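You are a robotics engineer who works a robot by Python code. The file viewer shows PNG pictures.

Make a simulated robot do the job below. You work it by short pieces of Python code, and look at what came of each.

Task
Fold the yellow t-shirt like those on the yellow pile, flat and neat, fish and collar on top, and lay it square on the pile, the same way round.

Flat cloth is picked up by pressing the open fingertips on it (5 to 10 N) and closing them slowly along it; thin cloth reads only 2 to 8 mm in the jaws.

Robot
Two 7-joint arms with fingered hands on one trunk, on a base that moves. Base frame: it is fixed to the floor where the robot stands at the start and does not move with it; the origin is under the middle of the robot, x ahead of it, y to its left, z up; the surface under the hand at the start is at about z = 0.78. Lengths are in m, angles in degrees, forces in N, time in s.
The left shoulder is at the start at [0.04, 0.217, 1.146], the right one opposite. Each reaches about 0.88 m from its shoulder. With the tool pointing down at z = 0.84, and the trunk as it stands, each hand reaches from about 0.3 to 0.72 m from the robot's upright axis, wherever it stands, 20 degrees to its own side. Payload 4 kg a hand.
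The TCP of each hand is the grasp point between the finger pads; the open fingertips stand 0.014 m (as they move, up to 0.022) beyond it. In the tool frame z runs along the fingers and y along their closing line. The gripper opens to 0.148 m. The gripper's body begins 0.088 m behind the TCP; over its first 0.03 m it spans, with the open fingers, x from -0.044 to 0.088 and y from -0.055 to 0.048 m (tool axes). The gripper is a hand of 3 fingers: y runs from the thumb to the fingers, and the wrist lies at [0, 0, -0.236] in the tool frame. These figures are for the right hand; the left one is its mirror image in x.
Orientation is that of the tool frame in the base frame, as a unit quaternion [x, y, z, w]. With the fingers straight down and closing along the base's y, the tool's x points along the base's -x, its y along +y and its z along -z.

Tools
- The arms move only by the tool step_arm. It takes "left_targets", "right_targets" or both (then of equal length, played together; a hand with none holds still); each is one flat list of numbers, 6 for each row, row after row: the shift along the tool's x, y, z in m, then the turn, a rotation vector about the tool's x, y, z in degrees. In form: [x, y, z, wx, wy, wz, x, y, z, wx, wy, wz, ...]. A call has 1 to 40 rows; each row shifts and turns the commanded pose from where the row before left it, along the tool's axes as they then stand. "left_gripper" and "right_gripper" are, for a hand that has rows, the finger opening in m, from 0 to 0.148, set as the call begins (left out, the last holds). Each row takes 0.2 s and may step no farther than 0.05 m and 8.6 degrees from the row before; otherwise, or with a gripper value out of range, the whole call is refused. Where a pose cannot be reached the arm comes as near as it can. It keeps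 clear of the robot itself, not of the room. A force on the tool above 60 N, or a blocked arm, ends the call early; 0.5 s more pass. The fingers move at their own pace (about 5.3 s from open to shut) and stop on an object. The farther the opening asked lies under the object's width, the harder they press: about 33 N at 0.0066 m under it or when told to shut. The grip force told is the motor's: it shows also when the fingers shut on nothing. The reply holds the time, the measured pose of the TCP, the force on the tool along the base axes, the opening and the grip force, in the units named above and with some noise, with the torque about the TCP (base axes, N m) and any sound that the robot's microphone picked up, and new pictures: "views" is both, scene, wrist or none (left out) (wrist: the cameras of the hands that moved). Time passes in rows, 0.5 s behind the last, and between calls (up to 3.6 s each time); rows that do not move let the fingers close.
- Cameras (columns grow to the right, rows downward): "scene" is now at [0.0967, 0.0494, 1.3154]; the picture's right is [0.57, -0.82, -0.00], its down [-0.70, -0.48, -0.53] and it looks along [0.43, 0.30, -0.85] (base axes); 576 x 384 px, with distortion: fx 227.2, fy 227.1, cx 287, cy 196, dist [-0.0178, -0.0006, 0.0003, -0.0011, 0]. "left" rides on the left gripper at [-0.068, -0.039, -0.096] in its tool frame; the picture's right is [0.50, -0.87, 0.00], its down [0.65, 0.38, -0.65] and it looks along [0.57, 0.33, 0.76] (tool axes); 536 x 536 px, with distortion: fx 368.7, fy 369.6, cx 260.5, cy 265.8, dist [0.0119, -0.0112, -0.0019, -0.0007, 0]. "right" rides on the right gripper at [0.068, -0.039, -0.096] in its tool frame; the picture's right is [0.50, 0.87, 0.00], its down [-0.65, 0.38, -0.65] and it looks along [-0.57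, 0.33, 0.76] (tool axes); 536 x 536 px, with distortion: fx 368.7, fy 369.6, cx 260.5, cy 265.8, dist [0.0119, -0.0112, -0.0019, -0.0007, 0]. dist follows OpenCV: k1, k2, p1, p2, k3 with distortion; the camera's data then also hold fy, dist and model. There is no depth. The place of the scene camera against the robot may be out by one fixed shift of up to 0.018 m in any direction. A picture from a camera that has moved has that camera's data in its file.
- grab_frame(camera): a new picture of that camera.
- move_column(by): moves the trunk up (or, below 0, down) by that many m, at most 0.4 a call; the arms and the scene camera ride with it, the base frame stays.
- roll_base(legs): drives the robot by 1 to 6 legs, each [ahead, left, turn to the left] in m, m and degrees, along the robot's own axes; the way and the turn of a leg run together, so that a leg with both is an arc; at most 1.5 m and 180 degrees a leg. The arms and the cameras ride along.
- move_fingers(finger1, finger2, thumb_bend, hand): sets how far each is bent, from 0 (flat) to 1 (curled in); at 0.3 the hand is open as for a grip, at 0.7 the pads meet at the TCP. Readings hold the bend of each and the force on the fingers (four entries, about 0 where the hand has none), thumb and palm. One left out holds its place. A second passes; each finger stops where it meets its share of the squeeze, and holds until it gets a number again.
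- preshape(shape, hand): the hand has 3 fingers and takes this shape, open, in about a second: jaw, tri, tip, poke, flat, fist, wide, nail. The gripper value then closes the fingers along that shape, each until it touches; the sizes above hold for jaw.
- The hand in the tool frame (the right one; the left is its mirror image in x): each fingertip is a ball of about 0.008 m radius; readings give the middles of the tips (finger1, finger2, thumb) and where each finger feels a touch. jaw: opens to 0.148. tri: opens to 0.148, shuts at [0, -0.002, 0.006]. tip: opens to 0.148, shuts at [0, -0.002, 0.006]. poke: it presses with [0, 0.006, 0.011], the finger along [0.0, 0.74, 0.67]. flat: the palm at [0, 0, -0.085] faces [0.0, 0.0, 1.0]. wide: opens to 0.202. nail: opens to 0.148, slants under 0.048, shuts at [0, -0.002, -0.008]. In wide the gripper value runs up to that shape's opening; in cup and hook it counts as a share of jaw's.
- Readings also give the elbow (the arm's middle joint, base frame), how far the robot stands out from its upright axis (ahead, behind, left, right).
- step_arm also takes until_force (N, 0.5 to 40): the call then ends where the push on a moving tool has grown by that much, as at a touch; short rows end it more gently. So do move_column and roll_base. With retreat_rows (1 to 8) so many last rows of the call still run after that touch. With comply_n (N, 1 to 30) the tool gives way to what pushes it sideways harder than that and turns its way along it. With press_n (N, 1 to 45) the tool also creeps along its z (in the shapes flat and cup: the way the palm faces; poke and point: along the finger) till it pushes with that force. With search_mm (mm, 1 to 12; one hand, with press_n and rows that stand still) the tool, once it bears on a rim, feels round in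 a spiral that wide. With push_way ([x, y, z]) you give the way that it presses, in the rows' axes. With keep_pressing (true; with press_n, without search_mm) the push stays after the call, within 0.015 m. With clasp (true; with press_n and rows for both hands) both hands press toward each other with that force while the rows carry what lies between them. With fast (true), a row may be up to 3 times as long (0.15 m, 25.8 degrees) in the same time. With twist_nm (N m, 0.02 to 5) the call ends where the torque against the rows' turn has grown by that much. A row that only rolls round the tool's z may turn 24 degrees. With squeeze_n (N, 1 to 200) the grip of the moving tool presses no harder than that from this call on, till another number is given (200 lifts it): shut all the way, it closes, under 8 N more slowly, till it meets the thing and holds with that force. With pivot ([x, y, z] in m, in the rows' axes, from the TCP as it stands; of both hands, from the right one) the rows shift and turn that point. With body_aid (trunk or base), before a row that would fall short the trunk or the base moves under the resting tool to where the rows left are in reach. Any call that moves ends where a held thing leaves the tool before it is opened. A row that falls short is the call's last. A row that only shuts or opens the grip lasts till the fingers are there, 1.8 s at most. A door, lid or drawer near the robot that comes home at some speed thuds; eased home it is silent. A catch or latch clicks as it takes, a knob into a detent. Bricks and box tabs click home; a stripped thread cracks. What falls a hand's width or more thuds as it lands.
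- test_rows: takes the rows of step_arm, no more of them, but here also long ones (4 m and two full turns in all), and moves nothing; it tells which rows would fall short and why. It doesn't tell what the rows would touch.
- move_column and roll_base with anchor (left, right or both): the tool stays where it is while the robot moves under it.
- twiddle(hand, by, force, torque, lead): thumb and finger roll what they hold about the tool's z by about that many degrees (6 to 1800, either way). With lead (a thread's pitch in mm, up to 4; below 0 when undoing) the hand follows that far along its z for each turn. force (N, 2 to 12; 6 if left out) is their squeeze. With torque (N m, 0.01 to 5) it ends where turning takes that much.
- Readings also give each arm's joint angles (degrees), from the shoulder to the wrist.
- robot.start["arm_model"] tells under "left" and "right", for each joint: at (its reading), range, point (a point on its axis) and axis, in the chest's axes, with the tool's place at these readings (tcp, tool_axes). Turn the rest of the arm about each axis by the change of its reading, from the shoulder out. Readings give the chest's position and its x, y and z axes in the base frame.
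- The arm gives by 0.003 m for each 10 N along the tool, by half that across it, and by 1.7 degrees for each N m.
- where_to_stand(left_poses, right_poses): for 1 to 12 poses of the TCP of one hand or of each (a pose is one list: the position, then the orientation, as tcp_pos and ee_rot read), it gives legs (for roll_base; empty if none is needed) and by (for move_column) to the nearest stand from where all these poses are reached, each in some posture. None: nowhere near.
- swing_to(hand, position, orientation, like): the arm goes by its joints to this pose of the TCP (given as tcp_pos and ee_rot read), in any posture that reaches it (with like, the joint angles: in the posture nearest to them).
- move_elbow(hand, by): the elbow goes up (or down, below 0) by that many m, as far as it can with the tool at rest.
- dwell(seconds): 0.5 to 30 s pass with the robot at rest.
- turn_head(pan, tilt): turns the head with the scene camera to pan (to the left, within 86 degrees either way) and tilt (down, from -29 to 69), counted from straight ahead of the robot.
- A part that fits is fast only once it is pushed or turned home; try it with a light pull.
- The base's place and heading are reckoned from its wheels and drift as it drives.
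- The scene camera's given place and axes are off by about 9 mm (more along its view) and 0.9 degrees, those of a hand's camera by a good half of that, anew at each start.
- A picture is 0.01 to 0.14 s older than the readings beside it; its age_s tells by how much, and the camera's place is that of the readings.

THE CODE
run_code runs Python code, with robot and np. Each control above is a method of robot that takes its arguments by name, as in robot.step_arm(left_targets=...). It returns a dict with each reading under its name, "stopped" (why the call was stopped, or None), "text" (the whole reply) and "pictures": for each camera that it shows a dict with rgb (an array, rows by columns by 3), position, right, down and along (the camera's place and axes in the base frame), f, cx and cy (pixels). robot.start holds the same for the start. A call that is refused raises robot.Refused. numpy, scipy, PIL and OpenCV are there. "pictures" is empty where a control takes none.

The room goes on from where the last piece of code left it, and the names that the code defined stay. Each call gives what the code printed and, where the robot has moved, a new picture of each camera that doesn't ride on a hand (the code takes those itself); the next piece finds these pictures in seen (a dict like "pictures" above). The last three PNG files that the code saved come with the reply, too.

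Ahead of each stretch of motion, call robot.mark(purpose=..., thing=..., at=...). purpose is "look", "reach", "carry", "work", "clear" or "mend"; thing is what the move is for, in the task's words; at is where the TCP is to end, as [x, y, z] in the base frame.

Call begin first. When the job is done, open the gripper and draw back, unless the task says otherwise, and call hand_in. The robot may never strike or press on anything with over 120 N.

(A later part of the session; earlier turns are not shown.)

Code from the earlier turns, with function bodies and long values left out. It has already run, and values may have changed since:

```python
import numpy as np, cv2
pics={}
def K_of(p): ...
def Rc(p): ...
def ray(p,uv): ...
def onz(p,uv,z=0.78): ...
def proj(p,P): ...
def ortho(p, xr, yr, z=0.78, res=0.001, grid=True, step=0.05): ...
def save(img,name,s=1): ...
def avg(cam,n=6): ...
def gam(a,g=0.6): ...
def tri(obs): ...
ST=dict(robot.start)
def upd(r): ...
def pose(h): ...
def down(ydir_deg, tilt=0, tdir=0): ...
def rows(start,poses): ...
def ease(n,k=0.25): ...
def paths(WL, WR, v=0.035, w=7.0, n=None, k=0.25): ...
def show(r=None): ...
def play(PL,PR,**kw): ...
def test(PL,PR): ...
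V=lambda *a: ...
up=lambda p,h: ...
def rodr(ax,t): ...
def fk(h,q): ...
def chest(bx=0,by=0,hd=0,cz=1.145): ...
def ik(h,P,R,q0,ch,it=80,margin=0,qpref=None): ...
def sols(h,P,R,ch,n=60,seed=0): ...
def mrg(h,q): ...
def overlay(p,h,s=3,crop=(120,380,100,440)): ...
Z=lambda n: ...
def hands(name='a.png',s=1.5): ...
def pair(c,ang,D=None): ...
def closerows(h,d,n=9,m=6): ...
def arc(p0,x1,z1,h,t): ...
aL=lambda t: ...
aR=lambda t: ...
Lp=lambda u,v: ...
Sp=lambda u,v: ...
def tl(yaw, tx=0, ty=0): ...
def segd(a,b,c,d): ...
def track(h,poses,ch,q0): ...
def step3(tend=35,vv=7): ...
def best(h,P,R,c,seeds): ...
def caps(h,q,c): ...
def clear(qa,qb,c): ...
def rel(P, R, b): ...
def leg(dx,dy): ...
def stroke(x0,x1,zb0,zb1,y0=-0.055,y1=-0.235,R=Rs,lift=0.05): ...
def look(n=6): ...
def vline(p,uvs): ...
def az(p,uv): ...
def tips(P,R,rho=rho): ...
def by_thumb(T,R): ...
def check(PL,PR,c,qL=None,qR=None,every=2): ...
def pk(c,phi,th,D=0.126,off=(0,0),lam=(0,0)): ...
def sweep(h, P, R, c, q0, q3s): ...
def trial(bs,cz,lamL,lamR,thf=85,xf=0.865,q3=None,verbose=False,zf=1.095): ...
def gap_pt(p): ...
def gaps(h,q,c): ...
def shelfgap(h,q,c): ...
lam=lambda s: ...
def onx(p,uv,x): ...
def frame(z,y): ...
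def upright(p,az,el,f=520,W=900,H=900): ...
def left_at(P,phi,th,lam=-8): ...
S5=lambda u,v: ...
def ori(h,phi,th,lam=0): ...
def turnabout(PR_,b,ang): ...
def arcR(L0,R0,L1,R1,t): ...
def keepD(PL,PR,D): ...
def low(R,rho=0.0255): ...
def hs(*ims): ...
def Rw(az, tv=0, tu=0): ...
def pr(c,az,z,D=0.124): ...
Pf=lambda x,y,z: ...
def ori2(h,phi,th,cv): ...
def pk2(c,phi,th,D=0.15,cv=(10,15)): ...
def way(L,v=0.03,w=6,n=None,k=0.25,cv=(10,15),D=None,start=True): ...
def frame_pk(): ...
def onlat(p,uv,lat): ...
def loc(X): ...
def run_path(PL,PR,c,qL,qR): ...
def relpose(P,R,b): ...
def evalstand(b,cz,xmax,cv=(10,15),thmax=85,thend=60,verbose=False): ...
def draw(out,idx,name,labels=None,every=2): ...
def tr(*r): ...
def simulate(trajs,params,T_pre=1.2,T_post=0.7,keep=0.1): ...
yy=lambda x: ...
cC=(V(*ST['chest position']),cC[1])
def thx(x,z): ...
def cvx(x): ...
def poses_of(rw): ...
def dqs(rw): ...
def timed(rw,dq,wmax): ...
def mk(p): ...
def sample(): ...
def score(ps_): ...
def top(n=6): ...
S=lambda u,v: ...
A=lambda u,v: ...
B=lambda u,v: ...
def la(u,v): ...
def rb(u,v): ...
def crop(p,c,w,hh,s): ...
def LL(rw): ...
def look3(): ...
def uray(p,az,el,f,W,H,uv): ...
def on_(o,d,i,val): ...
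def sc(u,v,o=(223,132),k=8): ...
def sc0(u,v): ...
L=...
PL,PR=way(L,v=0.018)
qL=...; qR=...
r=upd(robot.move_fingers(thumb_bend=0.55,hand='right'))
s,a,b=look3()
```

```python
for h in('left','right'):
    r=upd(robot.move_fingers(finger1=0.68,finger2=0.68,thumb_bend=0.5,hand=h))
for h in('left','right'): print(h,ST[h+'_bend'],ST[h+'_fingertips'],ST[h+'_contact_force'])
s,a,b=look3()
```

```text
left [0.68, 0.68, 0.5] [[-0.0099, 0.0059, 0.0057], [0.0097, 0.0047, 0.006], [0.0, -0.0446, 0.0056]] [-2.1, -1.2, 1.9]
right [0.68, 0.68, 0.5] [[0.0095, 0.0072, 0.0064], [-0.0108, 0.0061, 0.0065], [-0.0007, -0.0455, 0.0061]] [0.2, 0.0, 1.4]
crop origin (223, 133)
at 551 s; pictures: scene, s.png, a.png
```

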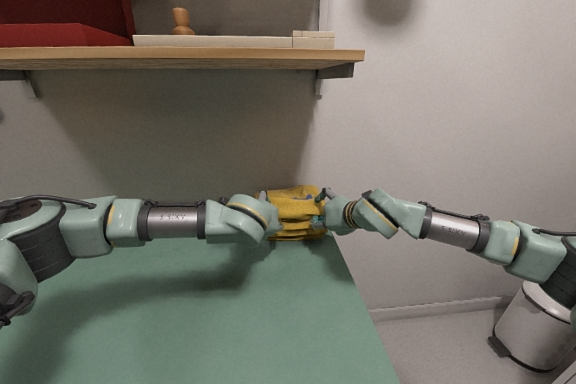

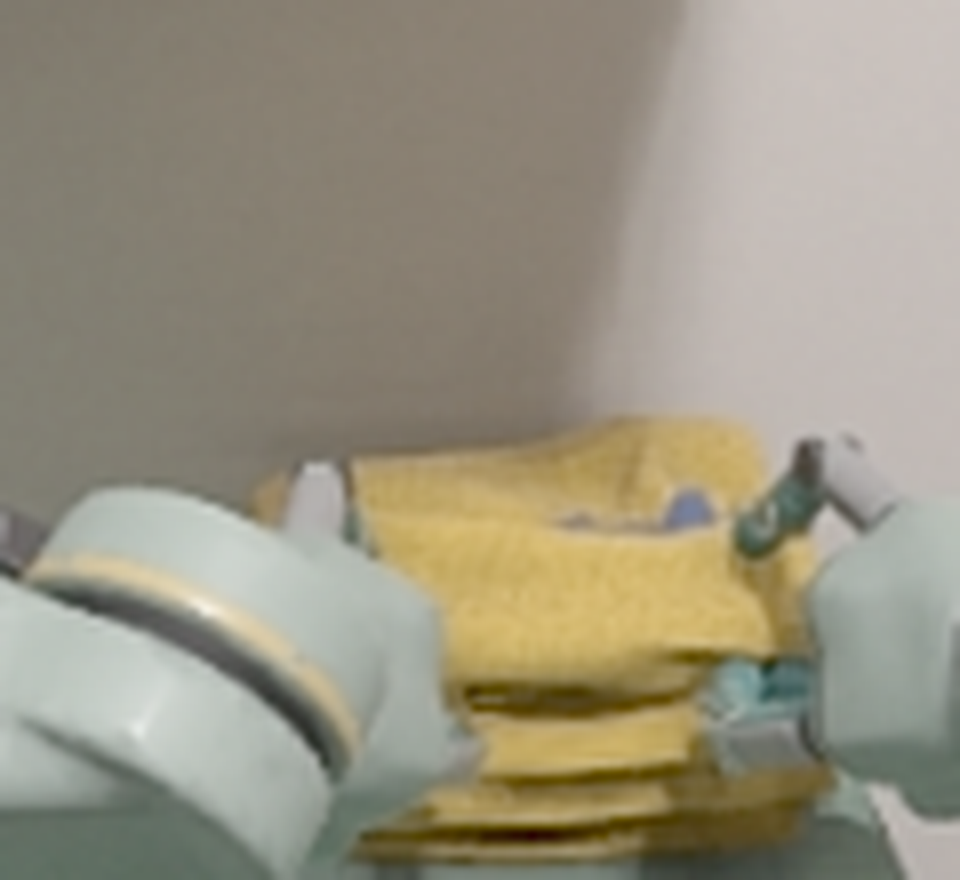

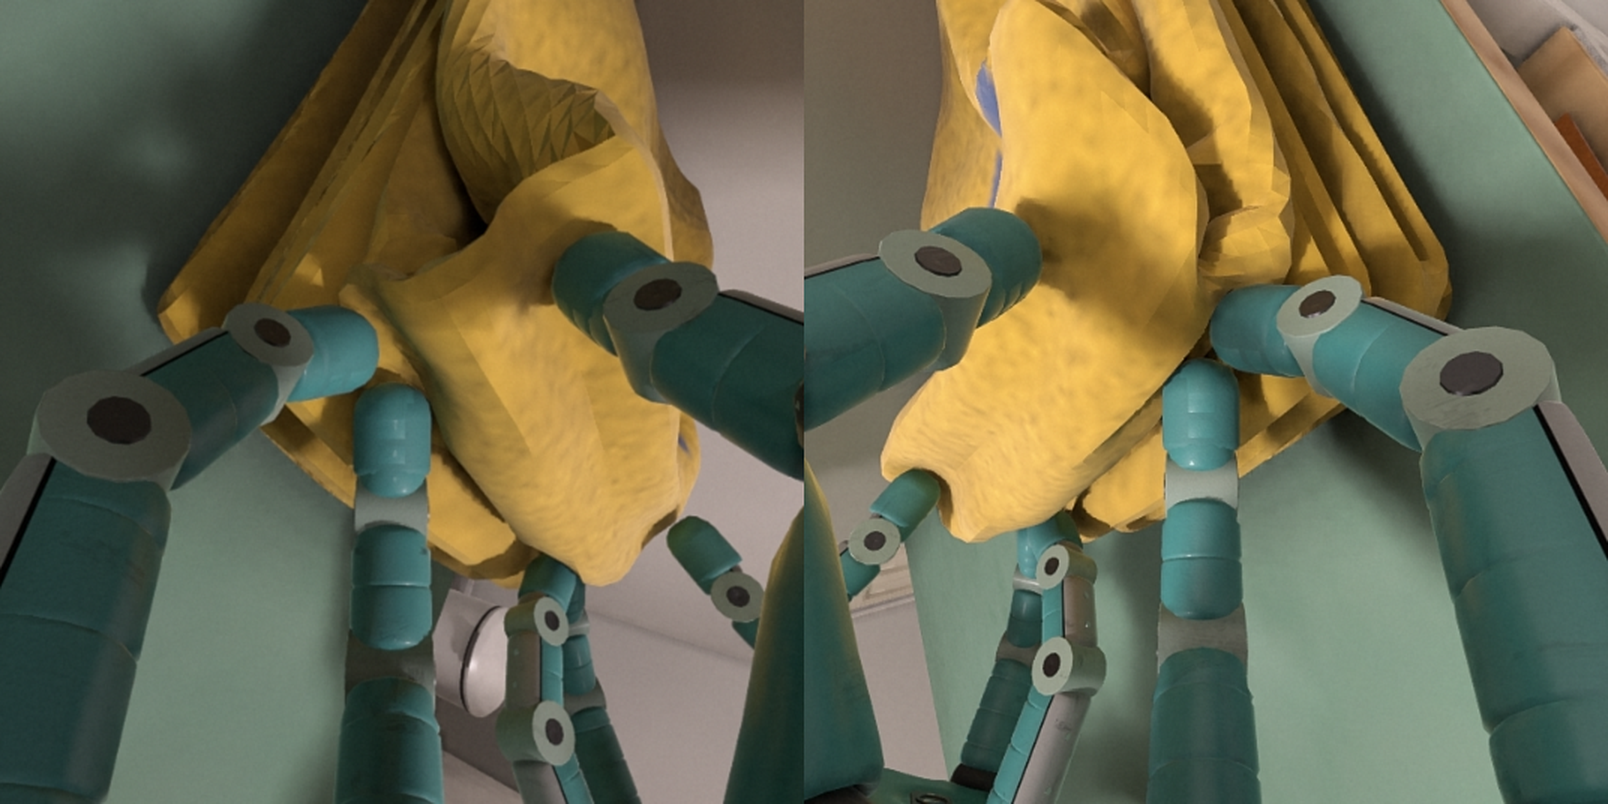

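```python
L=[((0.648,-0.414,0.861),-2.5,58,(10,16))]
PL,PR=way(L,v=0.014)
r=play(PL,PR); 
s,a,b=look3()
Dn=0.20
P1=pk2((0.63,-0.416,0.92),-2.5,58,0.17,(10,16));P2=pk2((0.70,-0.419,1.02),-2.5,58,Dn,(10,14))
PL,PR=paths([pose('left'),P1[0],P2[0]],[pose('right'),P1[1],P2[1]],v=0.03)
print(len(PL));test(PL,PR);check(PL,PR,cC,None,None,3)
```

```text
crop origin (223, 132)
8
every row is in reach
0 [ 0.642 -0.414  0.873] e 0.000 0.000 shelf 0.230 0.223 arm 0.063 [ 99  22 -99 109  63 -89 -58] [  89   45  -87  113 -157   65   54]
3 [ 0.634 -0.417  0.946] e 0.000 0.000 shelf 0.181 0.172 arm 0.091 [107  23 -95 109  73 -90 -61] [  98   47  -85  112 -145   69   47]
6 [ 0.686 -0.419  1.011] e 0.000 0.000 shelf 0.103 0.092 arm 0.109 [110  22 -91  94  79 -83 -79] [ 104   41  -84   95 -134   68   35]
7 [ 0.7   -0.419  1.02 ] e 0.000 0.000 shelf 0.092 0.077 arm 0.111 [110  21 -91  90  80 -82 -83] [ 105   39  -84   91 -132   67   32]
at 552 s; pictures: scene, s.png, a.png
```

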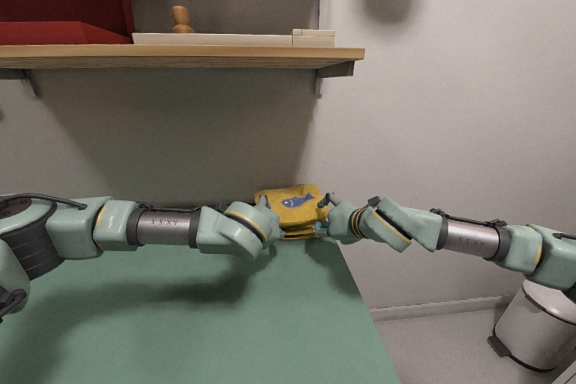

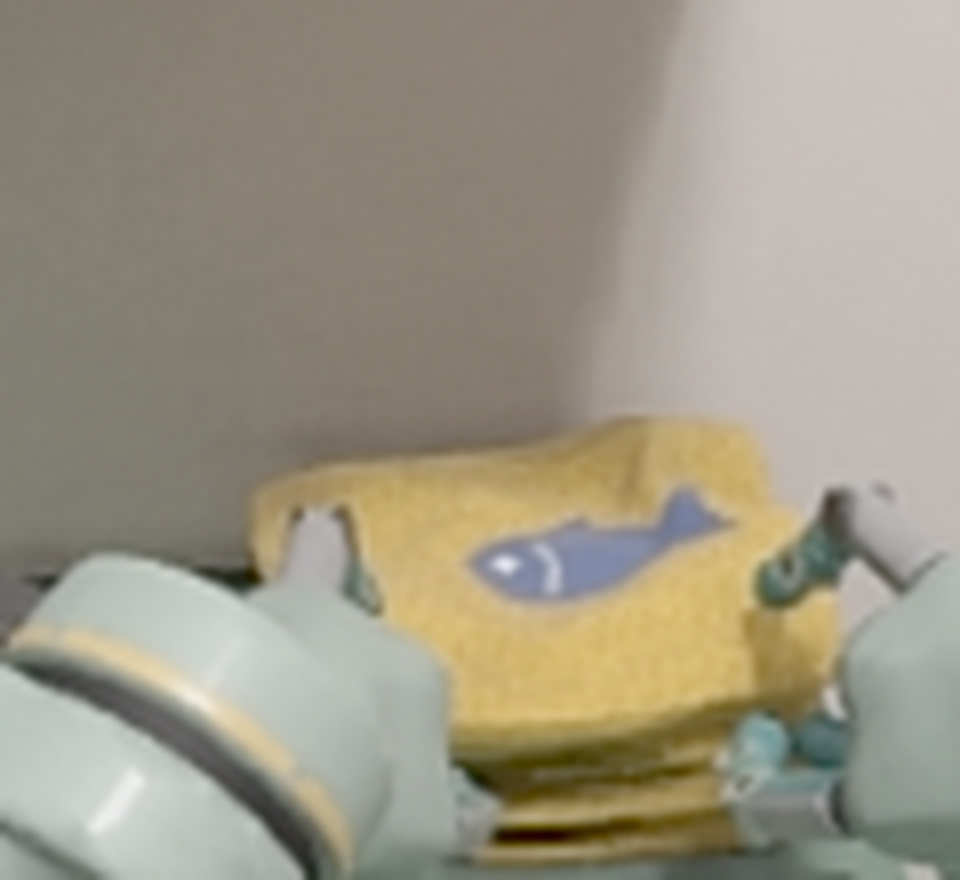

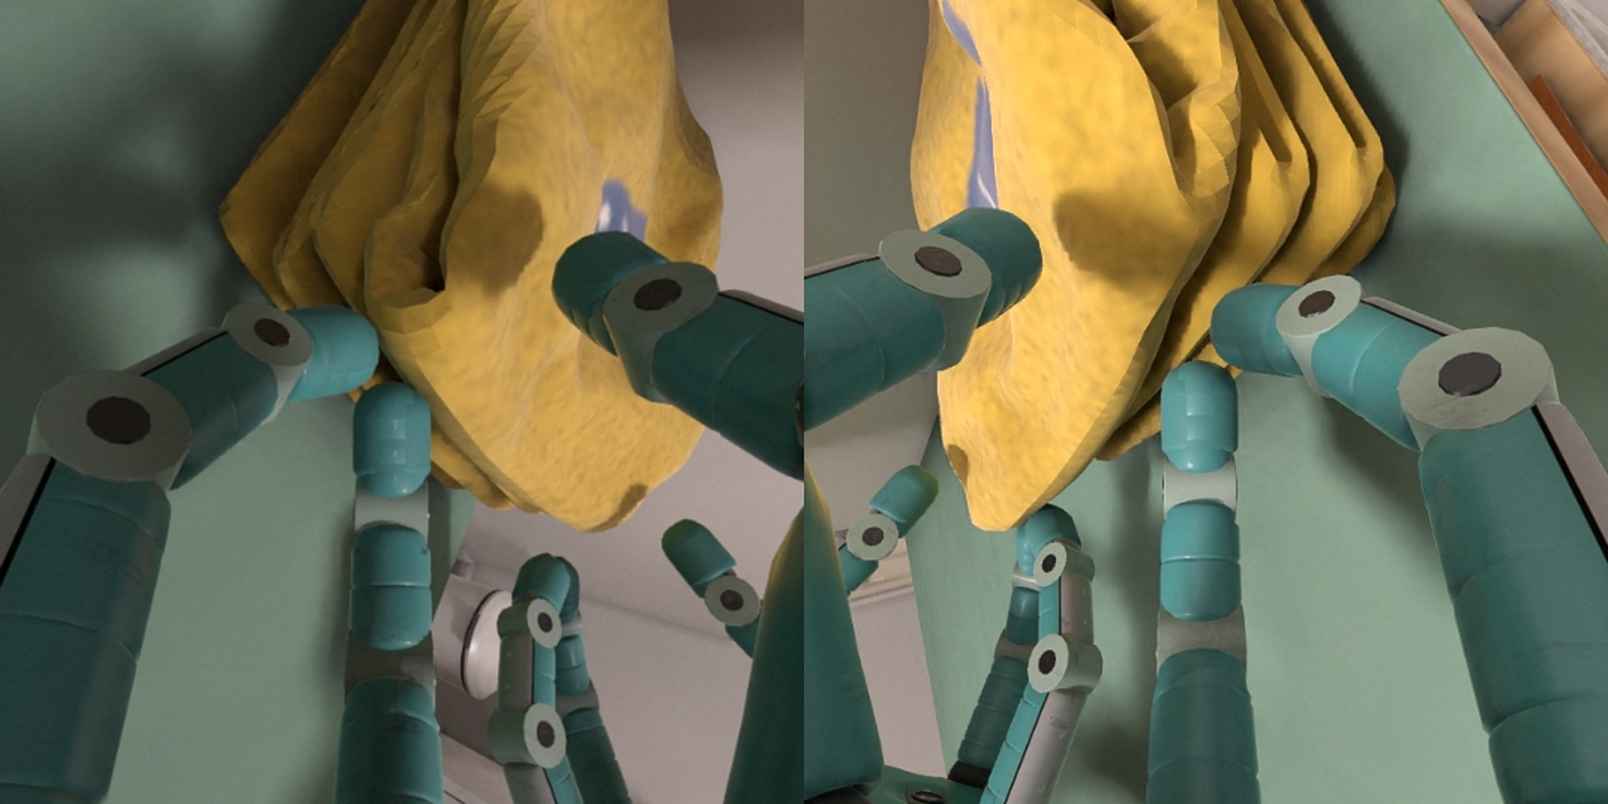

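```python
pics['h8']=(s,a,b)
def campred(h,P,R):
    p0=a if h=='left' else b; P0,R0=pose(h)
    T=R*R0.inv(); p=dict(p0)
    p['position']=P+T.apply(V(*p0['position'])-P0)
    for k in('right','down','along'): p[k]=T.apply(V(*p0[k]))
    return p
box=np.array([[0.67,-0.32,0.86],[0.91,-0.32,0.86],[0.91,-0.52,0.86],[0.67,-0.52,0.86],[0.88,-0.42,0.86]])
for c,th,D,cv in[((0.70,-0.419,1.02),58,0.2,(10,14)),((0.68,-0.419,1.0),45,0.2,(10,14)),((0.66,-0.419,1.0),45,0.2,(10,14)),((0.70,-0.419,1.0),40,0.18,(10,14)),((0.66,-0.419,0.98),50,0.17,(5,8))]:
    P=pk2(c,-2.5,th,D,cv); print(c,th,D)
    for h,Q in zip(('left','right'),P): print('  ',h,proj(campred(h,*Q),box).round().astype(int).tolist())
    P1=pk2((0.62,-0.416,0.90),-2.5,56,0.16,(10,16))
    PL,PR=paths([pose('left'),P1[0],P[0]],[pose('right'),P1[1],P[1]],v=0.03)
    check(PL,PR,cC,None,None,30)
```

```text
(0.7, -0.419, 1.02) 58 0.2
   left [[20, 289], [198, 20], [305, 185], [223, 384], [250, 142]]
   right [[307, 374], [221, 181], [319, 9], [505, 266], [273, 134]]
0 [ 0.637 -0.415  0.871] e 0.000 0.000 shelf 0.230 0.225 arm 0.062 [ 99  21 -99 109  64 -90 -57] [  89   45  -87  114 -157   66   54]
7 [ 0.7   -0.419  1.02 ] e 0.000 0.000 shelf 0.092 0.077 arm 0.111 [110  21 -90  90  80 -82 -83] [ 105   39  -84   91 -132   67   32]
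(0.68, -0.419, 1.0) 45 0.2
   left [[87, 216], [296, -53], [378, 149], [262, 339], [329, 94]]
   right [[270, 328], [150, 146], [218, -63], [436, 193], [194, 87]]
0 [ 0.637 -0.415  0.872] e 0.000 0.000 shelf 0.230 0.225 arm 0.062 [ 99  21 -99 109  64 -90 -57] [  89   45  -87  114 -157   66   54]
6 [ 0.68  -0.419  1.   ] e 0.000 0.000 shelf 0.072 0.067 arm 0.111 [111  20 -90  84  97 -86 -87] [ 108   37  -86   86 -121   76   23]
(0.66, -0.419, 1.0) 45 0.2
   left [[108, 190], [310, -71], [387, 135], [272, 321], [340, 77]]
   right [[259, 311], [142, 133], [204, -80], [414, 167], [182, 71]]
0 [ 0.638 -0.415  0.871] e 0.000 0.000 shelf 0.230 0.225 arm 0.062 [ 99  21 -99 109  64 -90 -57] [  89   45  -87  114 -157   66   54]
6 [ 0.66  -0.419  1.   ] e 0.000 0.000 shelf 0.090 0.085 arm 0.111 [112  21 -90  89  97 -88 -83] [ 109   39  -86   91 -122   78   26]
(0.7, -0.419, 1.0) 40 0.18
   left [[64, 216], [304, -70], [388, 149], [251, 341], [336, 90]]
   right [[282, 330], [141, 146], [209, -81], [462, 191], [187, 83]]
0 [ 0.638 -0.415  0.871] e 0.000 0.000 shelf 0.230 0.225 arm 0.062 [ 99  22 -99 109  64 -90 -57] [  89   45  -87  113 -157   66   54]
7 [ 0.7   -0.419  1.   ] e 0.000 0.000 shelf 0.034 0.030 arm 0.091 [111  15 -89  72 103 -88 -96] [ 109   31  -87   74 -115   80   16]
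(0.66, -0.419, 0.98) 50 0.17
   left [[99, 198], [305, -49], [387, 156], [279, 351], [339, 96]]
   right [[251, 345], [139, 160], [206, -48], [419, 178], [181, 96]]
0 [ 0.636 -0.415  0.872] e 0.000 0.000 shelf 0.230 0.226 arm 0.063 [ 99  22 -99 109  64 -90 -57] [  89   45  -87  114 -157   66   54]
5 [ 0.66  -0.419  0.98 ] e 0.000 0.000 shelf 0.118 0.113 arm 0.071 [111  17 -94  93  90 -92 -72] [ 107   37  -88   99 -136   80   38]
at 552 s; pictures: none, as the robot has not moved
```

```python
P1=pk2((0.622,-0.416,0.895),-2.5,58,0.16,(10,16));P2=pk2((0.695,-0.419,1.02),-2.5,57,0.2,(10,14))
PL,PR=paths([pose('left'),P1[0],P2[0]],[pose('right'),P1[1],P2[1]],v=0.03)
robot.mark(purpose='reach',thing='yellow t-shirt',at=[0.695,-0.419,1.02])
r=play(PL,PR); show(r)
s,a,b=look3(); pics['h9']=(s,a,b)
def tops(z=0.865,name='o.png',xr=(0.62,0.96),yr=(-0.57,-0.27)):
    save(np.hstack([gam(ortho(p,xr,yr,z=z,res=0.0005,step=0.05)) for p in(a,b,s)]),name)
tops()
```

```text
stopped: None t 554.7
left [0.6987, -0.319, 1.02] z-axis [ 0.82 -0.21 -0.54] F [-1.1, -1.9, 1.4] open 0.0372 grip 0.1 q [111.2, 21.7, -89.9, 91.2, 82.2, -83.9, -81.9] elb [0.407, -0.009, 1.104]
right [0.6901, -0.5195, 1.0204] z-axis [ 0.82  0.21 -0.53] F [0.1, -0.1, 0.7] open 0.0366 grip 0.1 q [105.8, 39.8, -82.7, 92.7, -131.5, 69.7, 30.9] elb [0.3, -0.753, 1.062]
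base [0.0134, -0.2952, -5.3] chest [0.0173, -0.2989, 0.9763]
   left joints allow a turn about the tool's z of : [90.0, -260.0]
   right joints allow a turn about the tool's z of : [170.0, -230.0]
crop origin (223, 132)
at 555 s; pictures: scene, s.png, a.png, o.png
```

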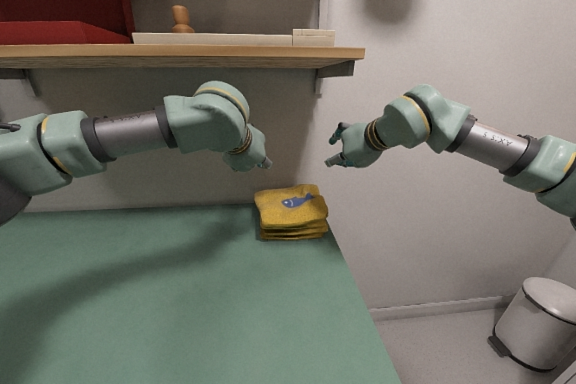

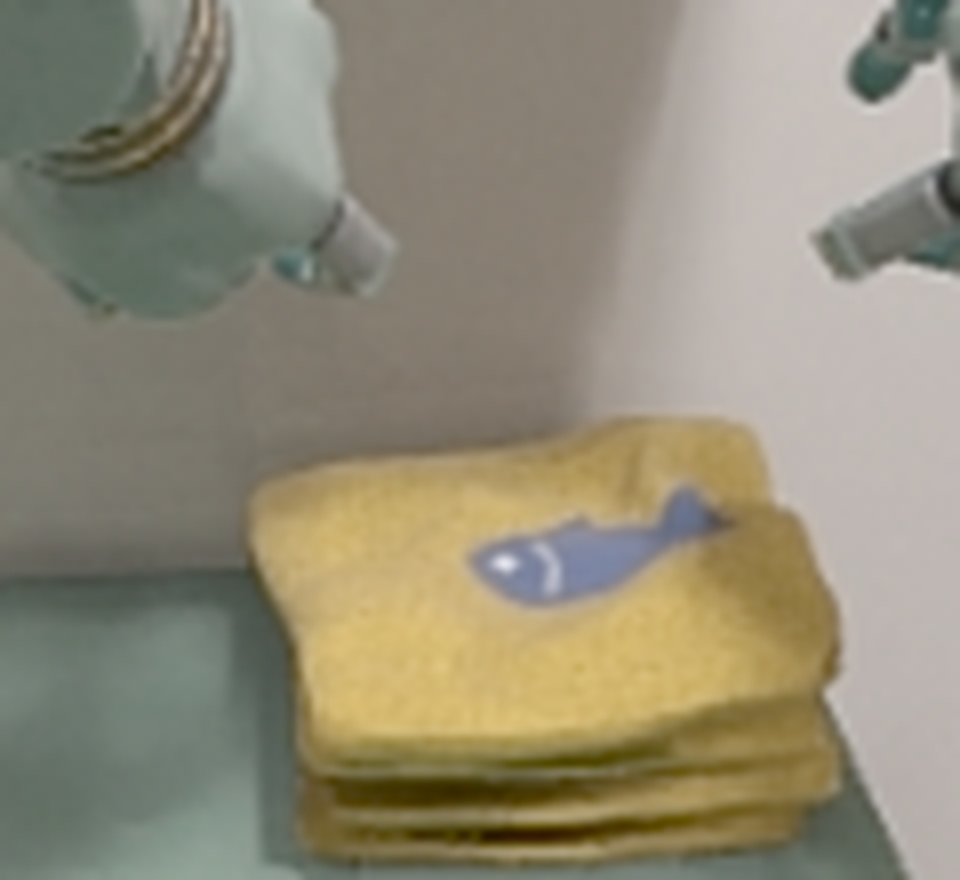

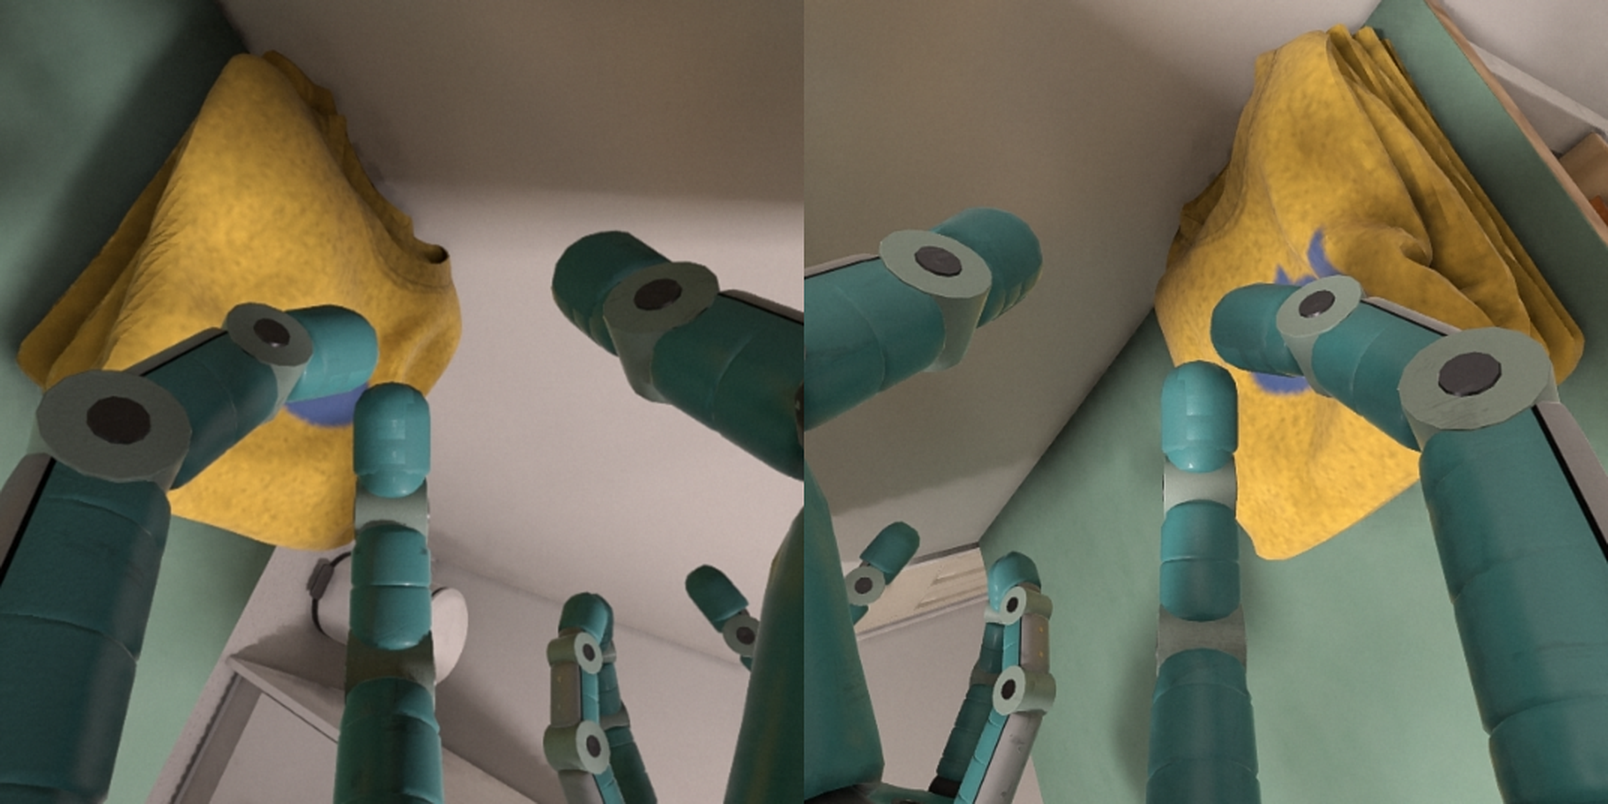

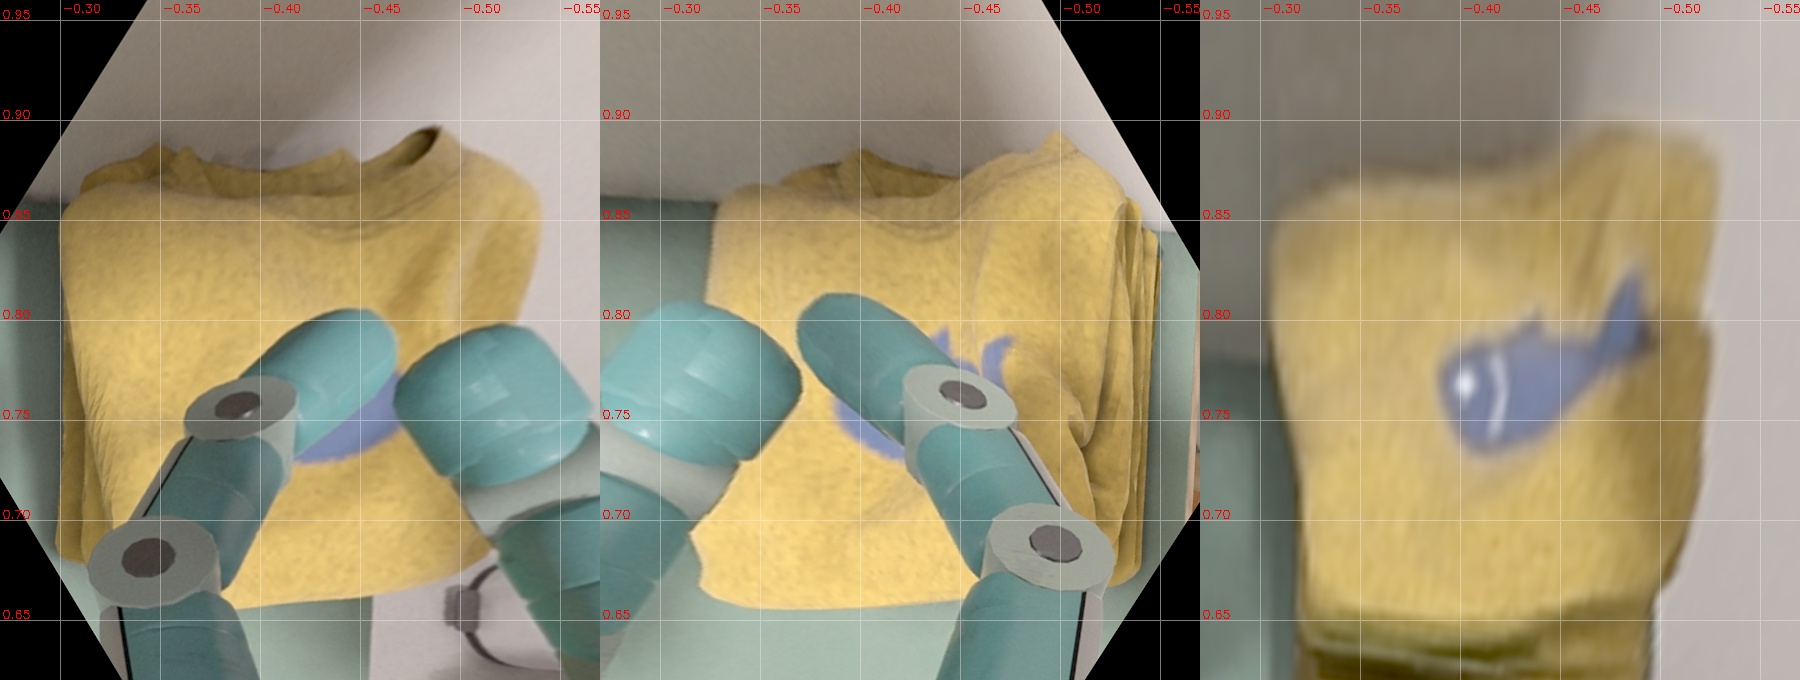

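```python
a=avg('left',14);b=avg('right',14); pics['h9']=(s,a,b)
save(np.hstack([gam(upright(a,-25,-52,f=900,W=800,H=800)),gam(upright(b,28,-52,f=900,W=800,H=800))]),'u.png')
def sweep(p,q,xr,yr,zs,res=0.001,win=7):
    S=[]
    def prep(p,z):
        im=ortho(p,xr,yr,z=z,res=res,grid=False).astype('f4')
        m=((im[...,0]>im[...,2]*1.5)&(im[...,0]>40))|((im[...,2]>im[...,1]*1.1)&(im[...,2]>40))
        g=np.log(im[...,0]+im[...,1]+5)
        g=cv2.GaussianBlur(g,(0,0),0.8)-cv2.GaussianBlur(g,(0,0),3.5)
        m=cv2.erode(m.astype('u1'),np.ones((5,5))).astype('f4')
        return np.clip(g,-0.03,0.03)*m,m
    for z in zs:
        g1,m1=prep(p,z);g2,m2=prep(q,z);m=m1*m2
        G=lambda x:cv2.GaussianBlur(x,(0,0),win)
        n=G(g1*g2*m)/np.sqrt(G(g1*g1*m)*G(g2*g2*m)+1e-12)
        S.append(n*(G(m)>0.5))
    S=np.array(S);return np.array(zs)[S.argmax(0)],S.max(0)
def hshow(H,C,xr,yr,name,thr=0.3,res=0.001,k=3):
    col=cv2.applyColorMap(np.clip((H-0.83)/0.08*255,0,255).astype('u1'),cv2.COLORMAP_JET)[...,::-1].copy();col[C<thr]=60
    col=cv2.resize(col,None,fx=k,fy=k,interpolation=cv2.INTER_NEAREST)
    for x in np.arange(np.ceil(xr[0]/0.02)*0.02,xr[1]-0.005,0.02):
        i=int((xr[1]-x)/res)
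        cv2.putText(col,f'{x:.2f}',(0,i*k),0,0.45,(255,255,255),1)
        for y in np.arange(np.ceil(yr[0]/0.02)*0.02,yr[1]-0.005,0.02):
            j=int((yr[1]-y)/res)
            if i<H.shape[0] and j<H.shape[1] and C[i,j]>thr: cv2.putText(col,f'{(H[i,j]-0.832)*1000:.0f}',(j*k-8,i*k+4),0,0.45,(0,0,0),1)
            cv2.putText(col,f'{y:.2f}',(j*k-22,12),0,0.42,(255,255,255),1)
    save(col,name)
xr=(0.64,0.93);yr=(-0.55,-0.28)
H,C=sweep(a,b,xr,yr,np.arange(0.825,0.915,0.001))
hshow(H,C,xr,yr,'h.png')
```

```text
at 555 s; pictures: u.png, h.png
```

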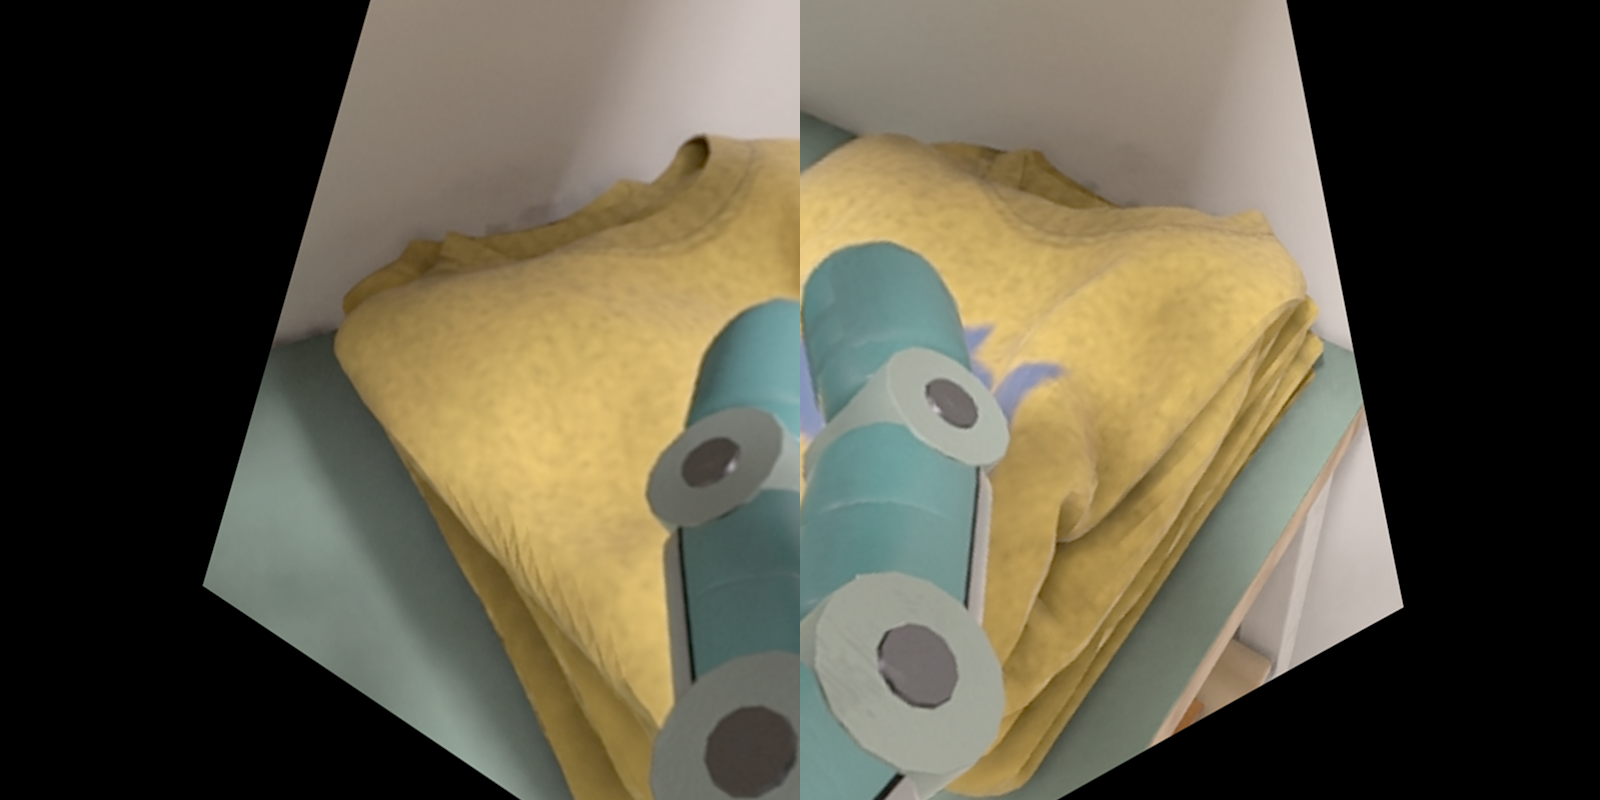

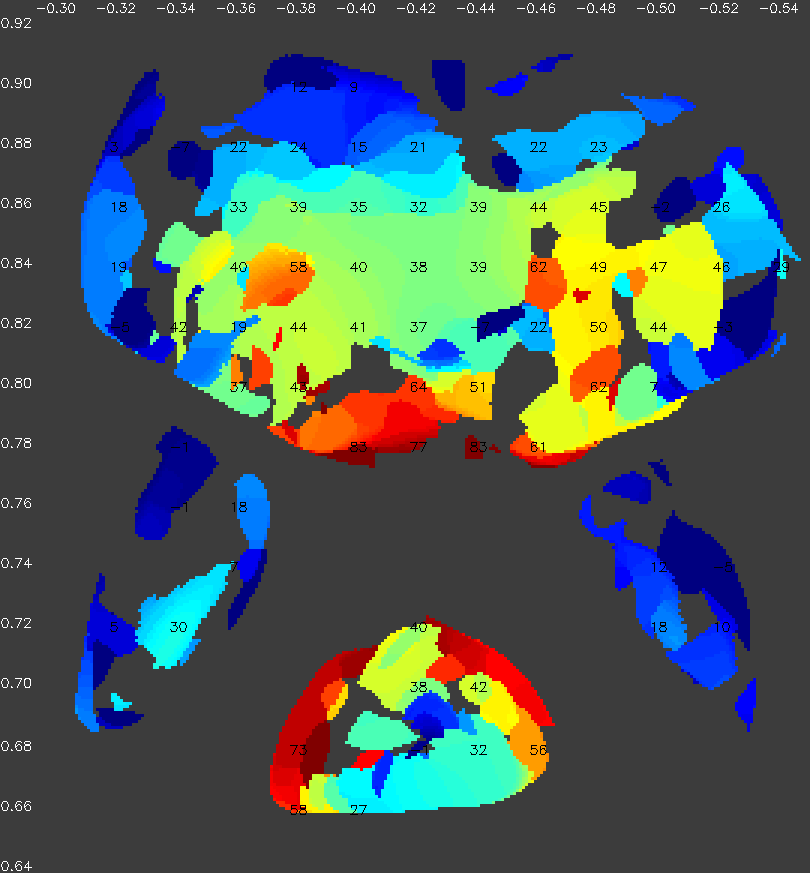

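```python
robot.mark(purpose='reach',thing='yellow t-shirt',at=[0.83,-0.419,0.91])
for h in('left','right'): r=upd(robot.preshape(shape='flat',hand=h))
for h in('left','right'): print(h,ST[h+'_bend'],ST[h+'_fingertips'],ST[h+'_contact_force'])
a=avg('left',14);b=avg('right',14);s=avg('scene',6); pics['h10']=(s,a,b)
save(np.hstack([gam(upright(a,-35,-58,f=800,W=800,H=800)),gam(upright(b,38,-58,f=800,W=800,H=800))]),'u.png')
tops(0.87)
H,C=sweep(a,b,xr,yr,np.arange(0.825,0.915,0.001))
hshow(H,C,xr,yr,'h.png')
```

```text
left [0.6, 0.61, 0.77] [[-0.0126, 0.0127, 0.0149], [0.0146, 0.0077, 0.0153], [-0.0001, 0.0344, -0.0109]] [-1.7, -1.6, 1.5]
right [0.61, 0.62, 0.76] [[0.013, 0.0125, 0.0143], [-0.0142, 0.0064, 0.0146], [0.0003, 0.031, -0.0089]] [0.0, 0.3, 0.4]
at 556 s; pictures: scene, u.png, o.png, h.png
```

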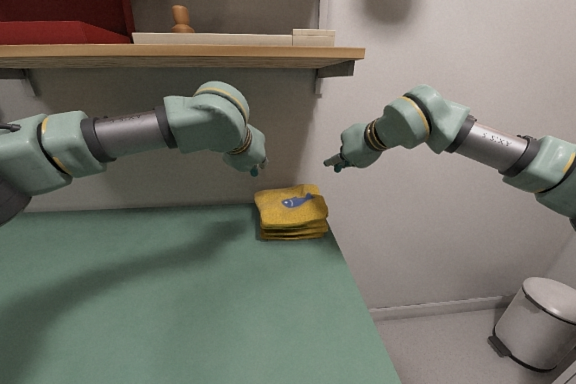

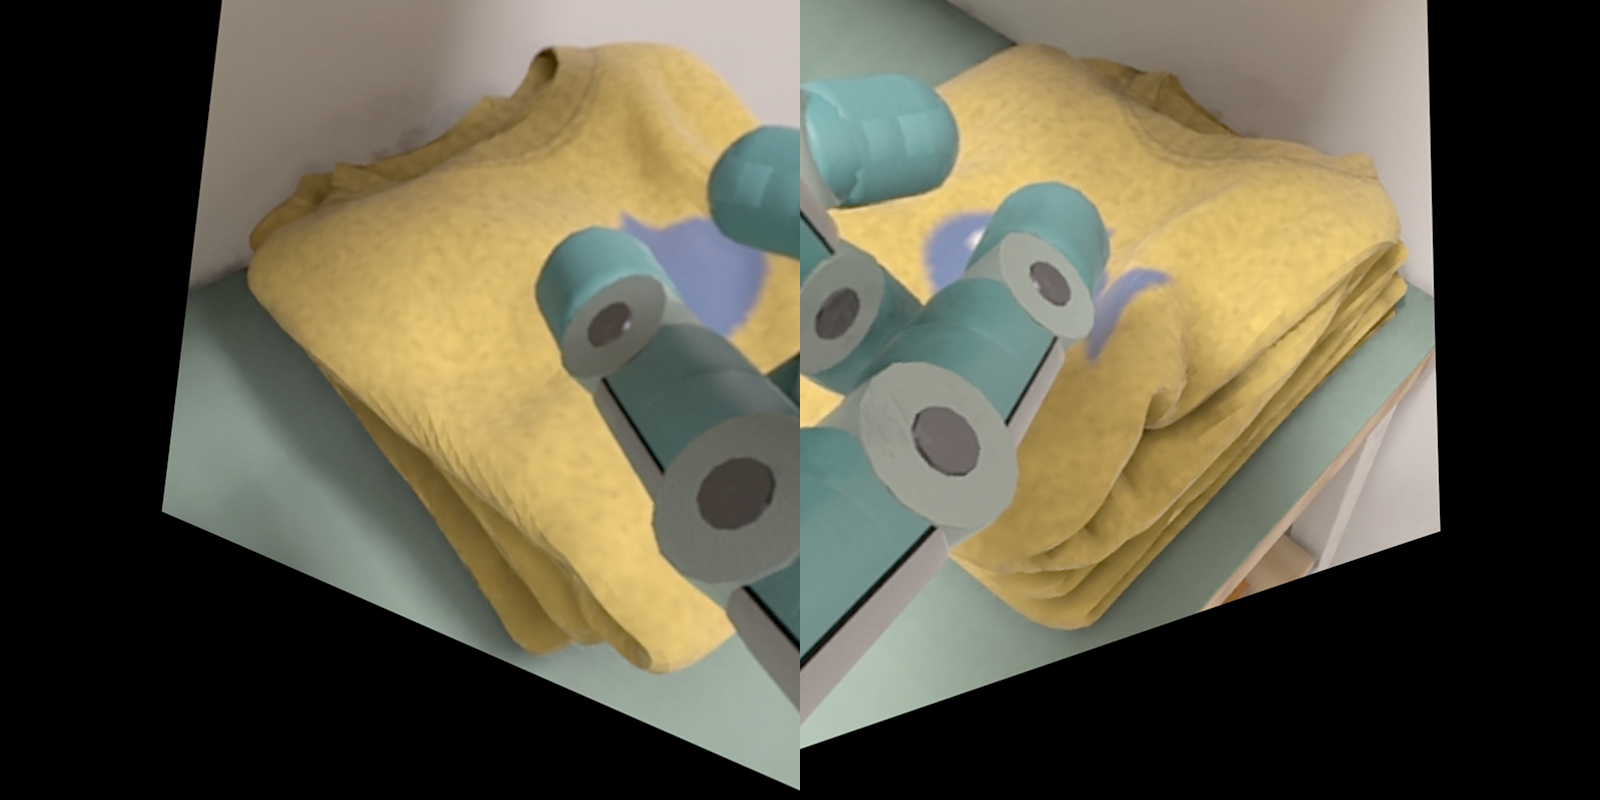

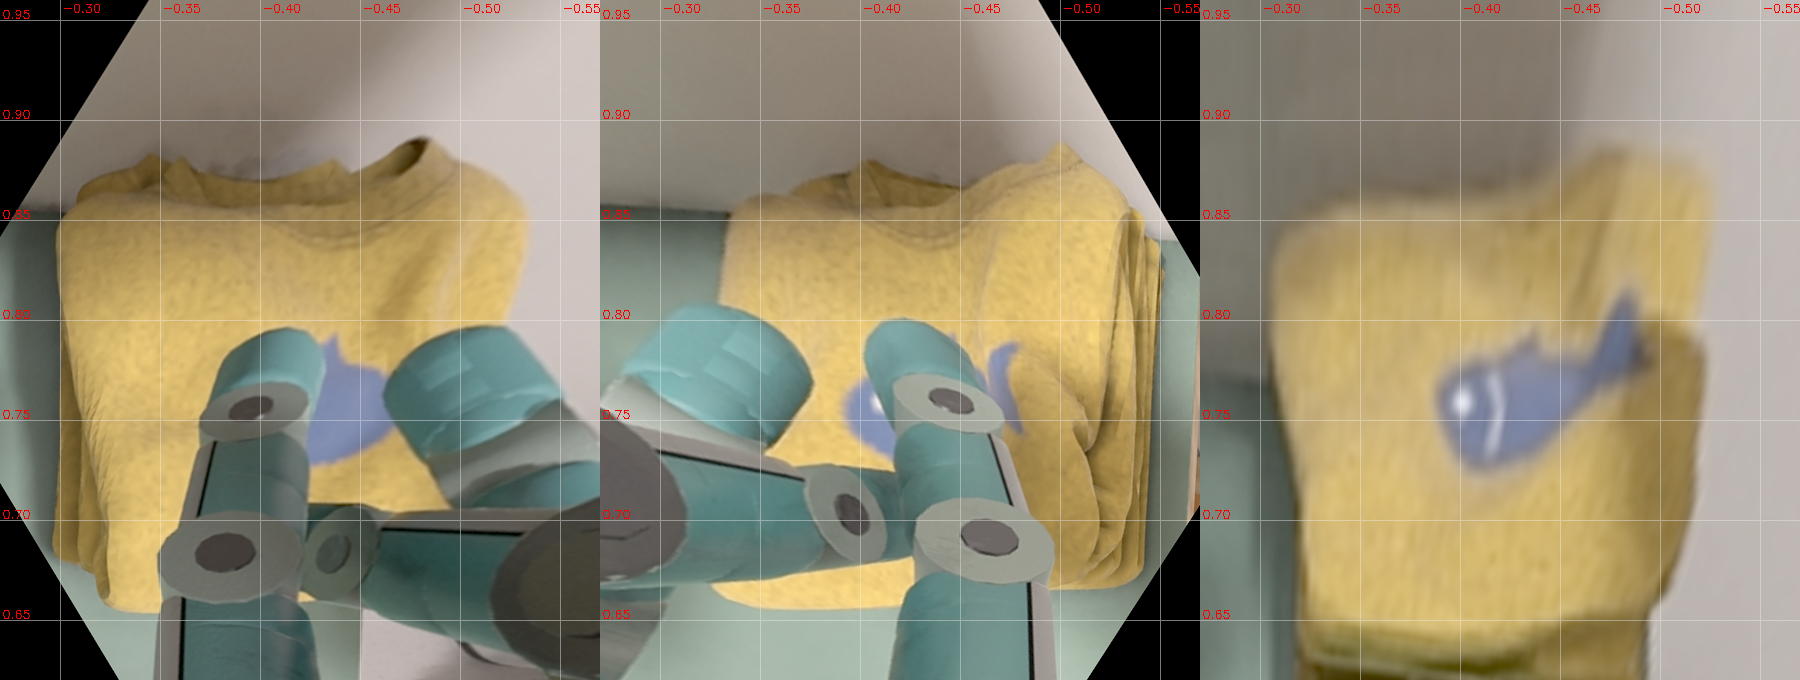

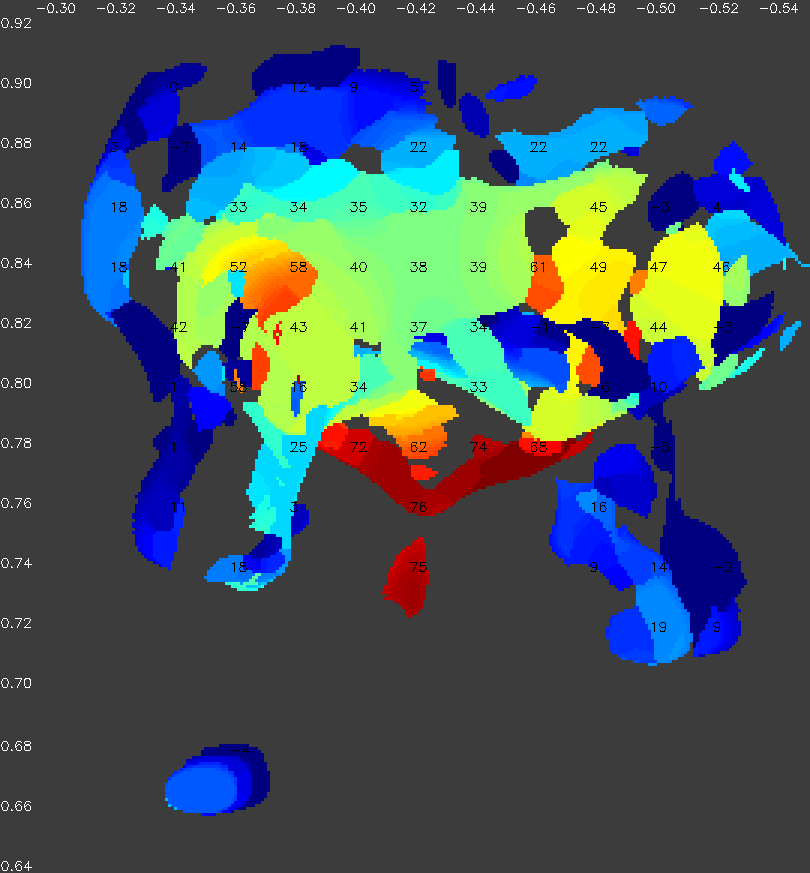

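```python
ks=['m_l','m_r','n_r','r31','r30','l30']
ims=[]
for k in ks:
    im=pics[k]['rgb'].copy(); cv2.putText(im,k+str(np.round(pics[k]['position'],2)),(5,20),0,0.6,(255,0,0),2); ims.append(im)
save(np.vstack([np.hstack(ims[:3]),np.hstack(ims[3:])]),'p.png')
ks=['m_s','n_s','s32','s31']
ims=[]
for k in ks:
    im=pics[k]['rgb'].copy(); cv2.putText(im,k,(5,20),0,0.6,(255,0,0),2); ims.append(im)
save(np.vstack([np.hstack(ims[:2]),np.hstack(ims[2:])]),'q.png',1.4)
```

```text
at 556 s; pictures: p.png, q.png
```

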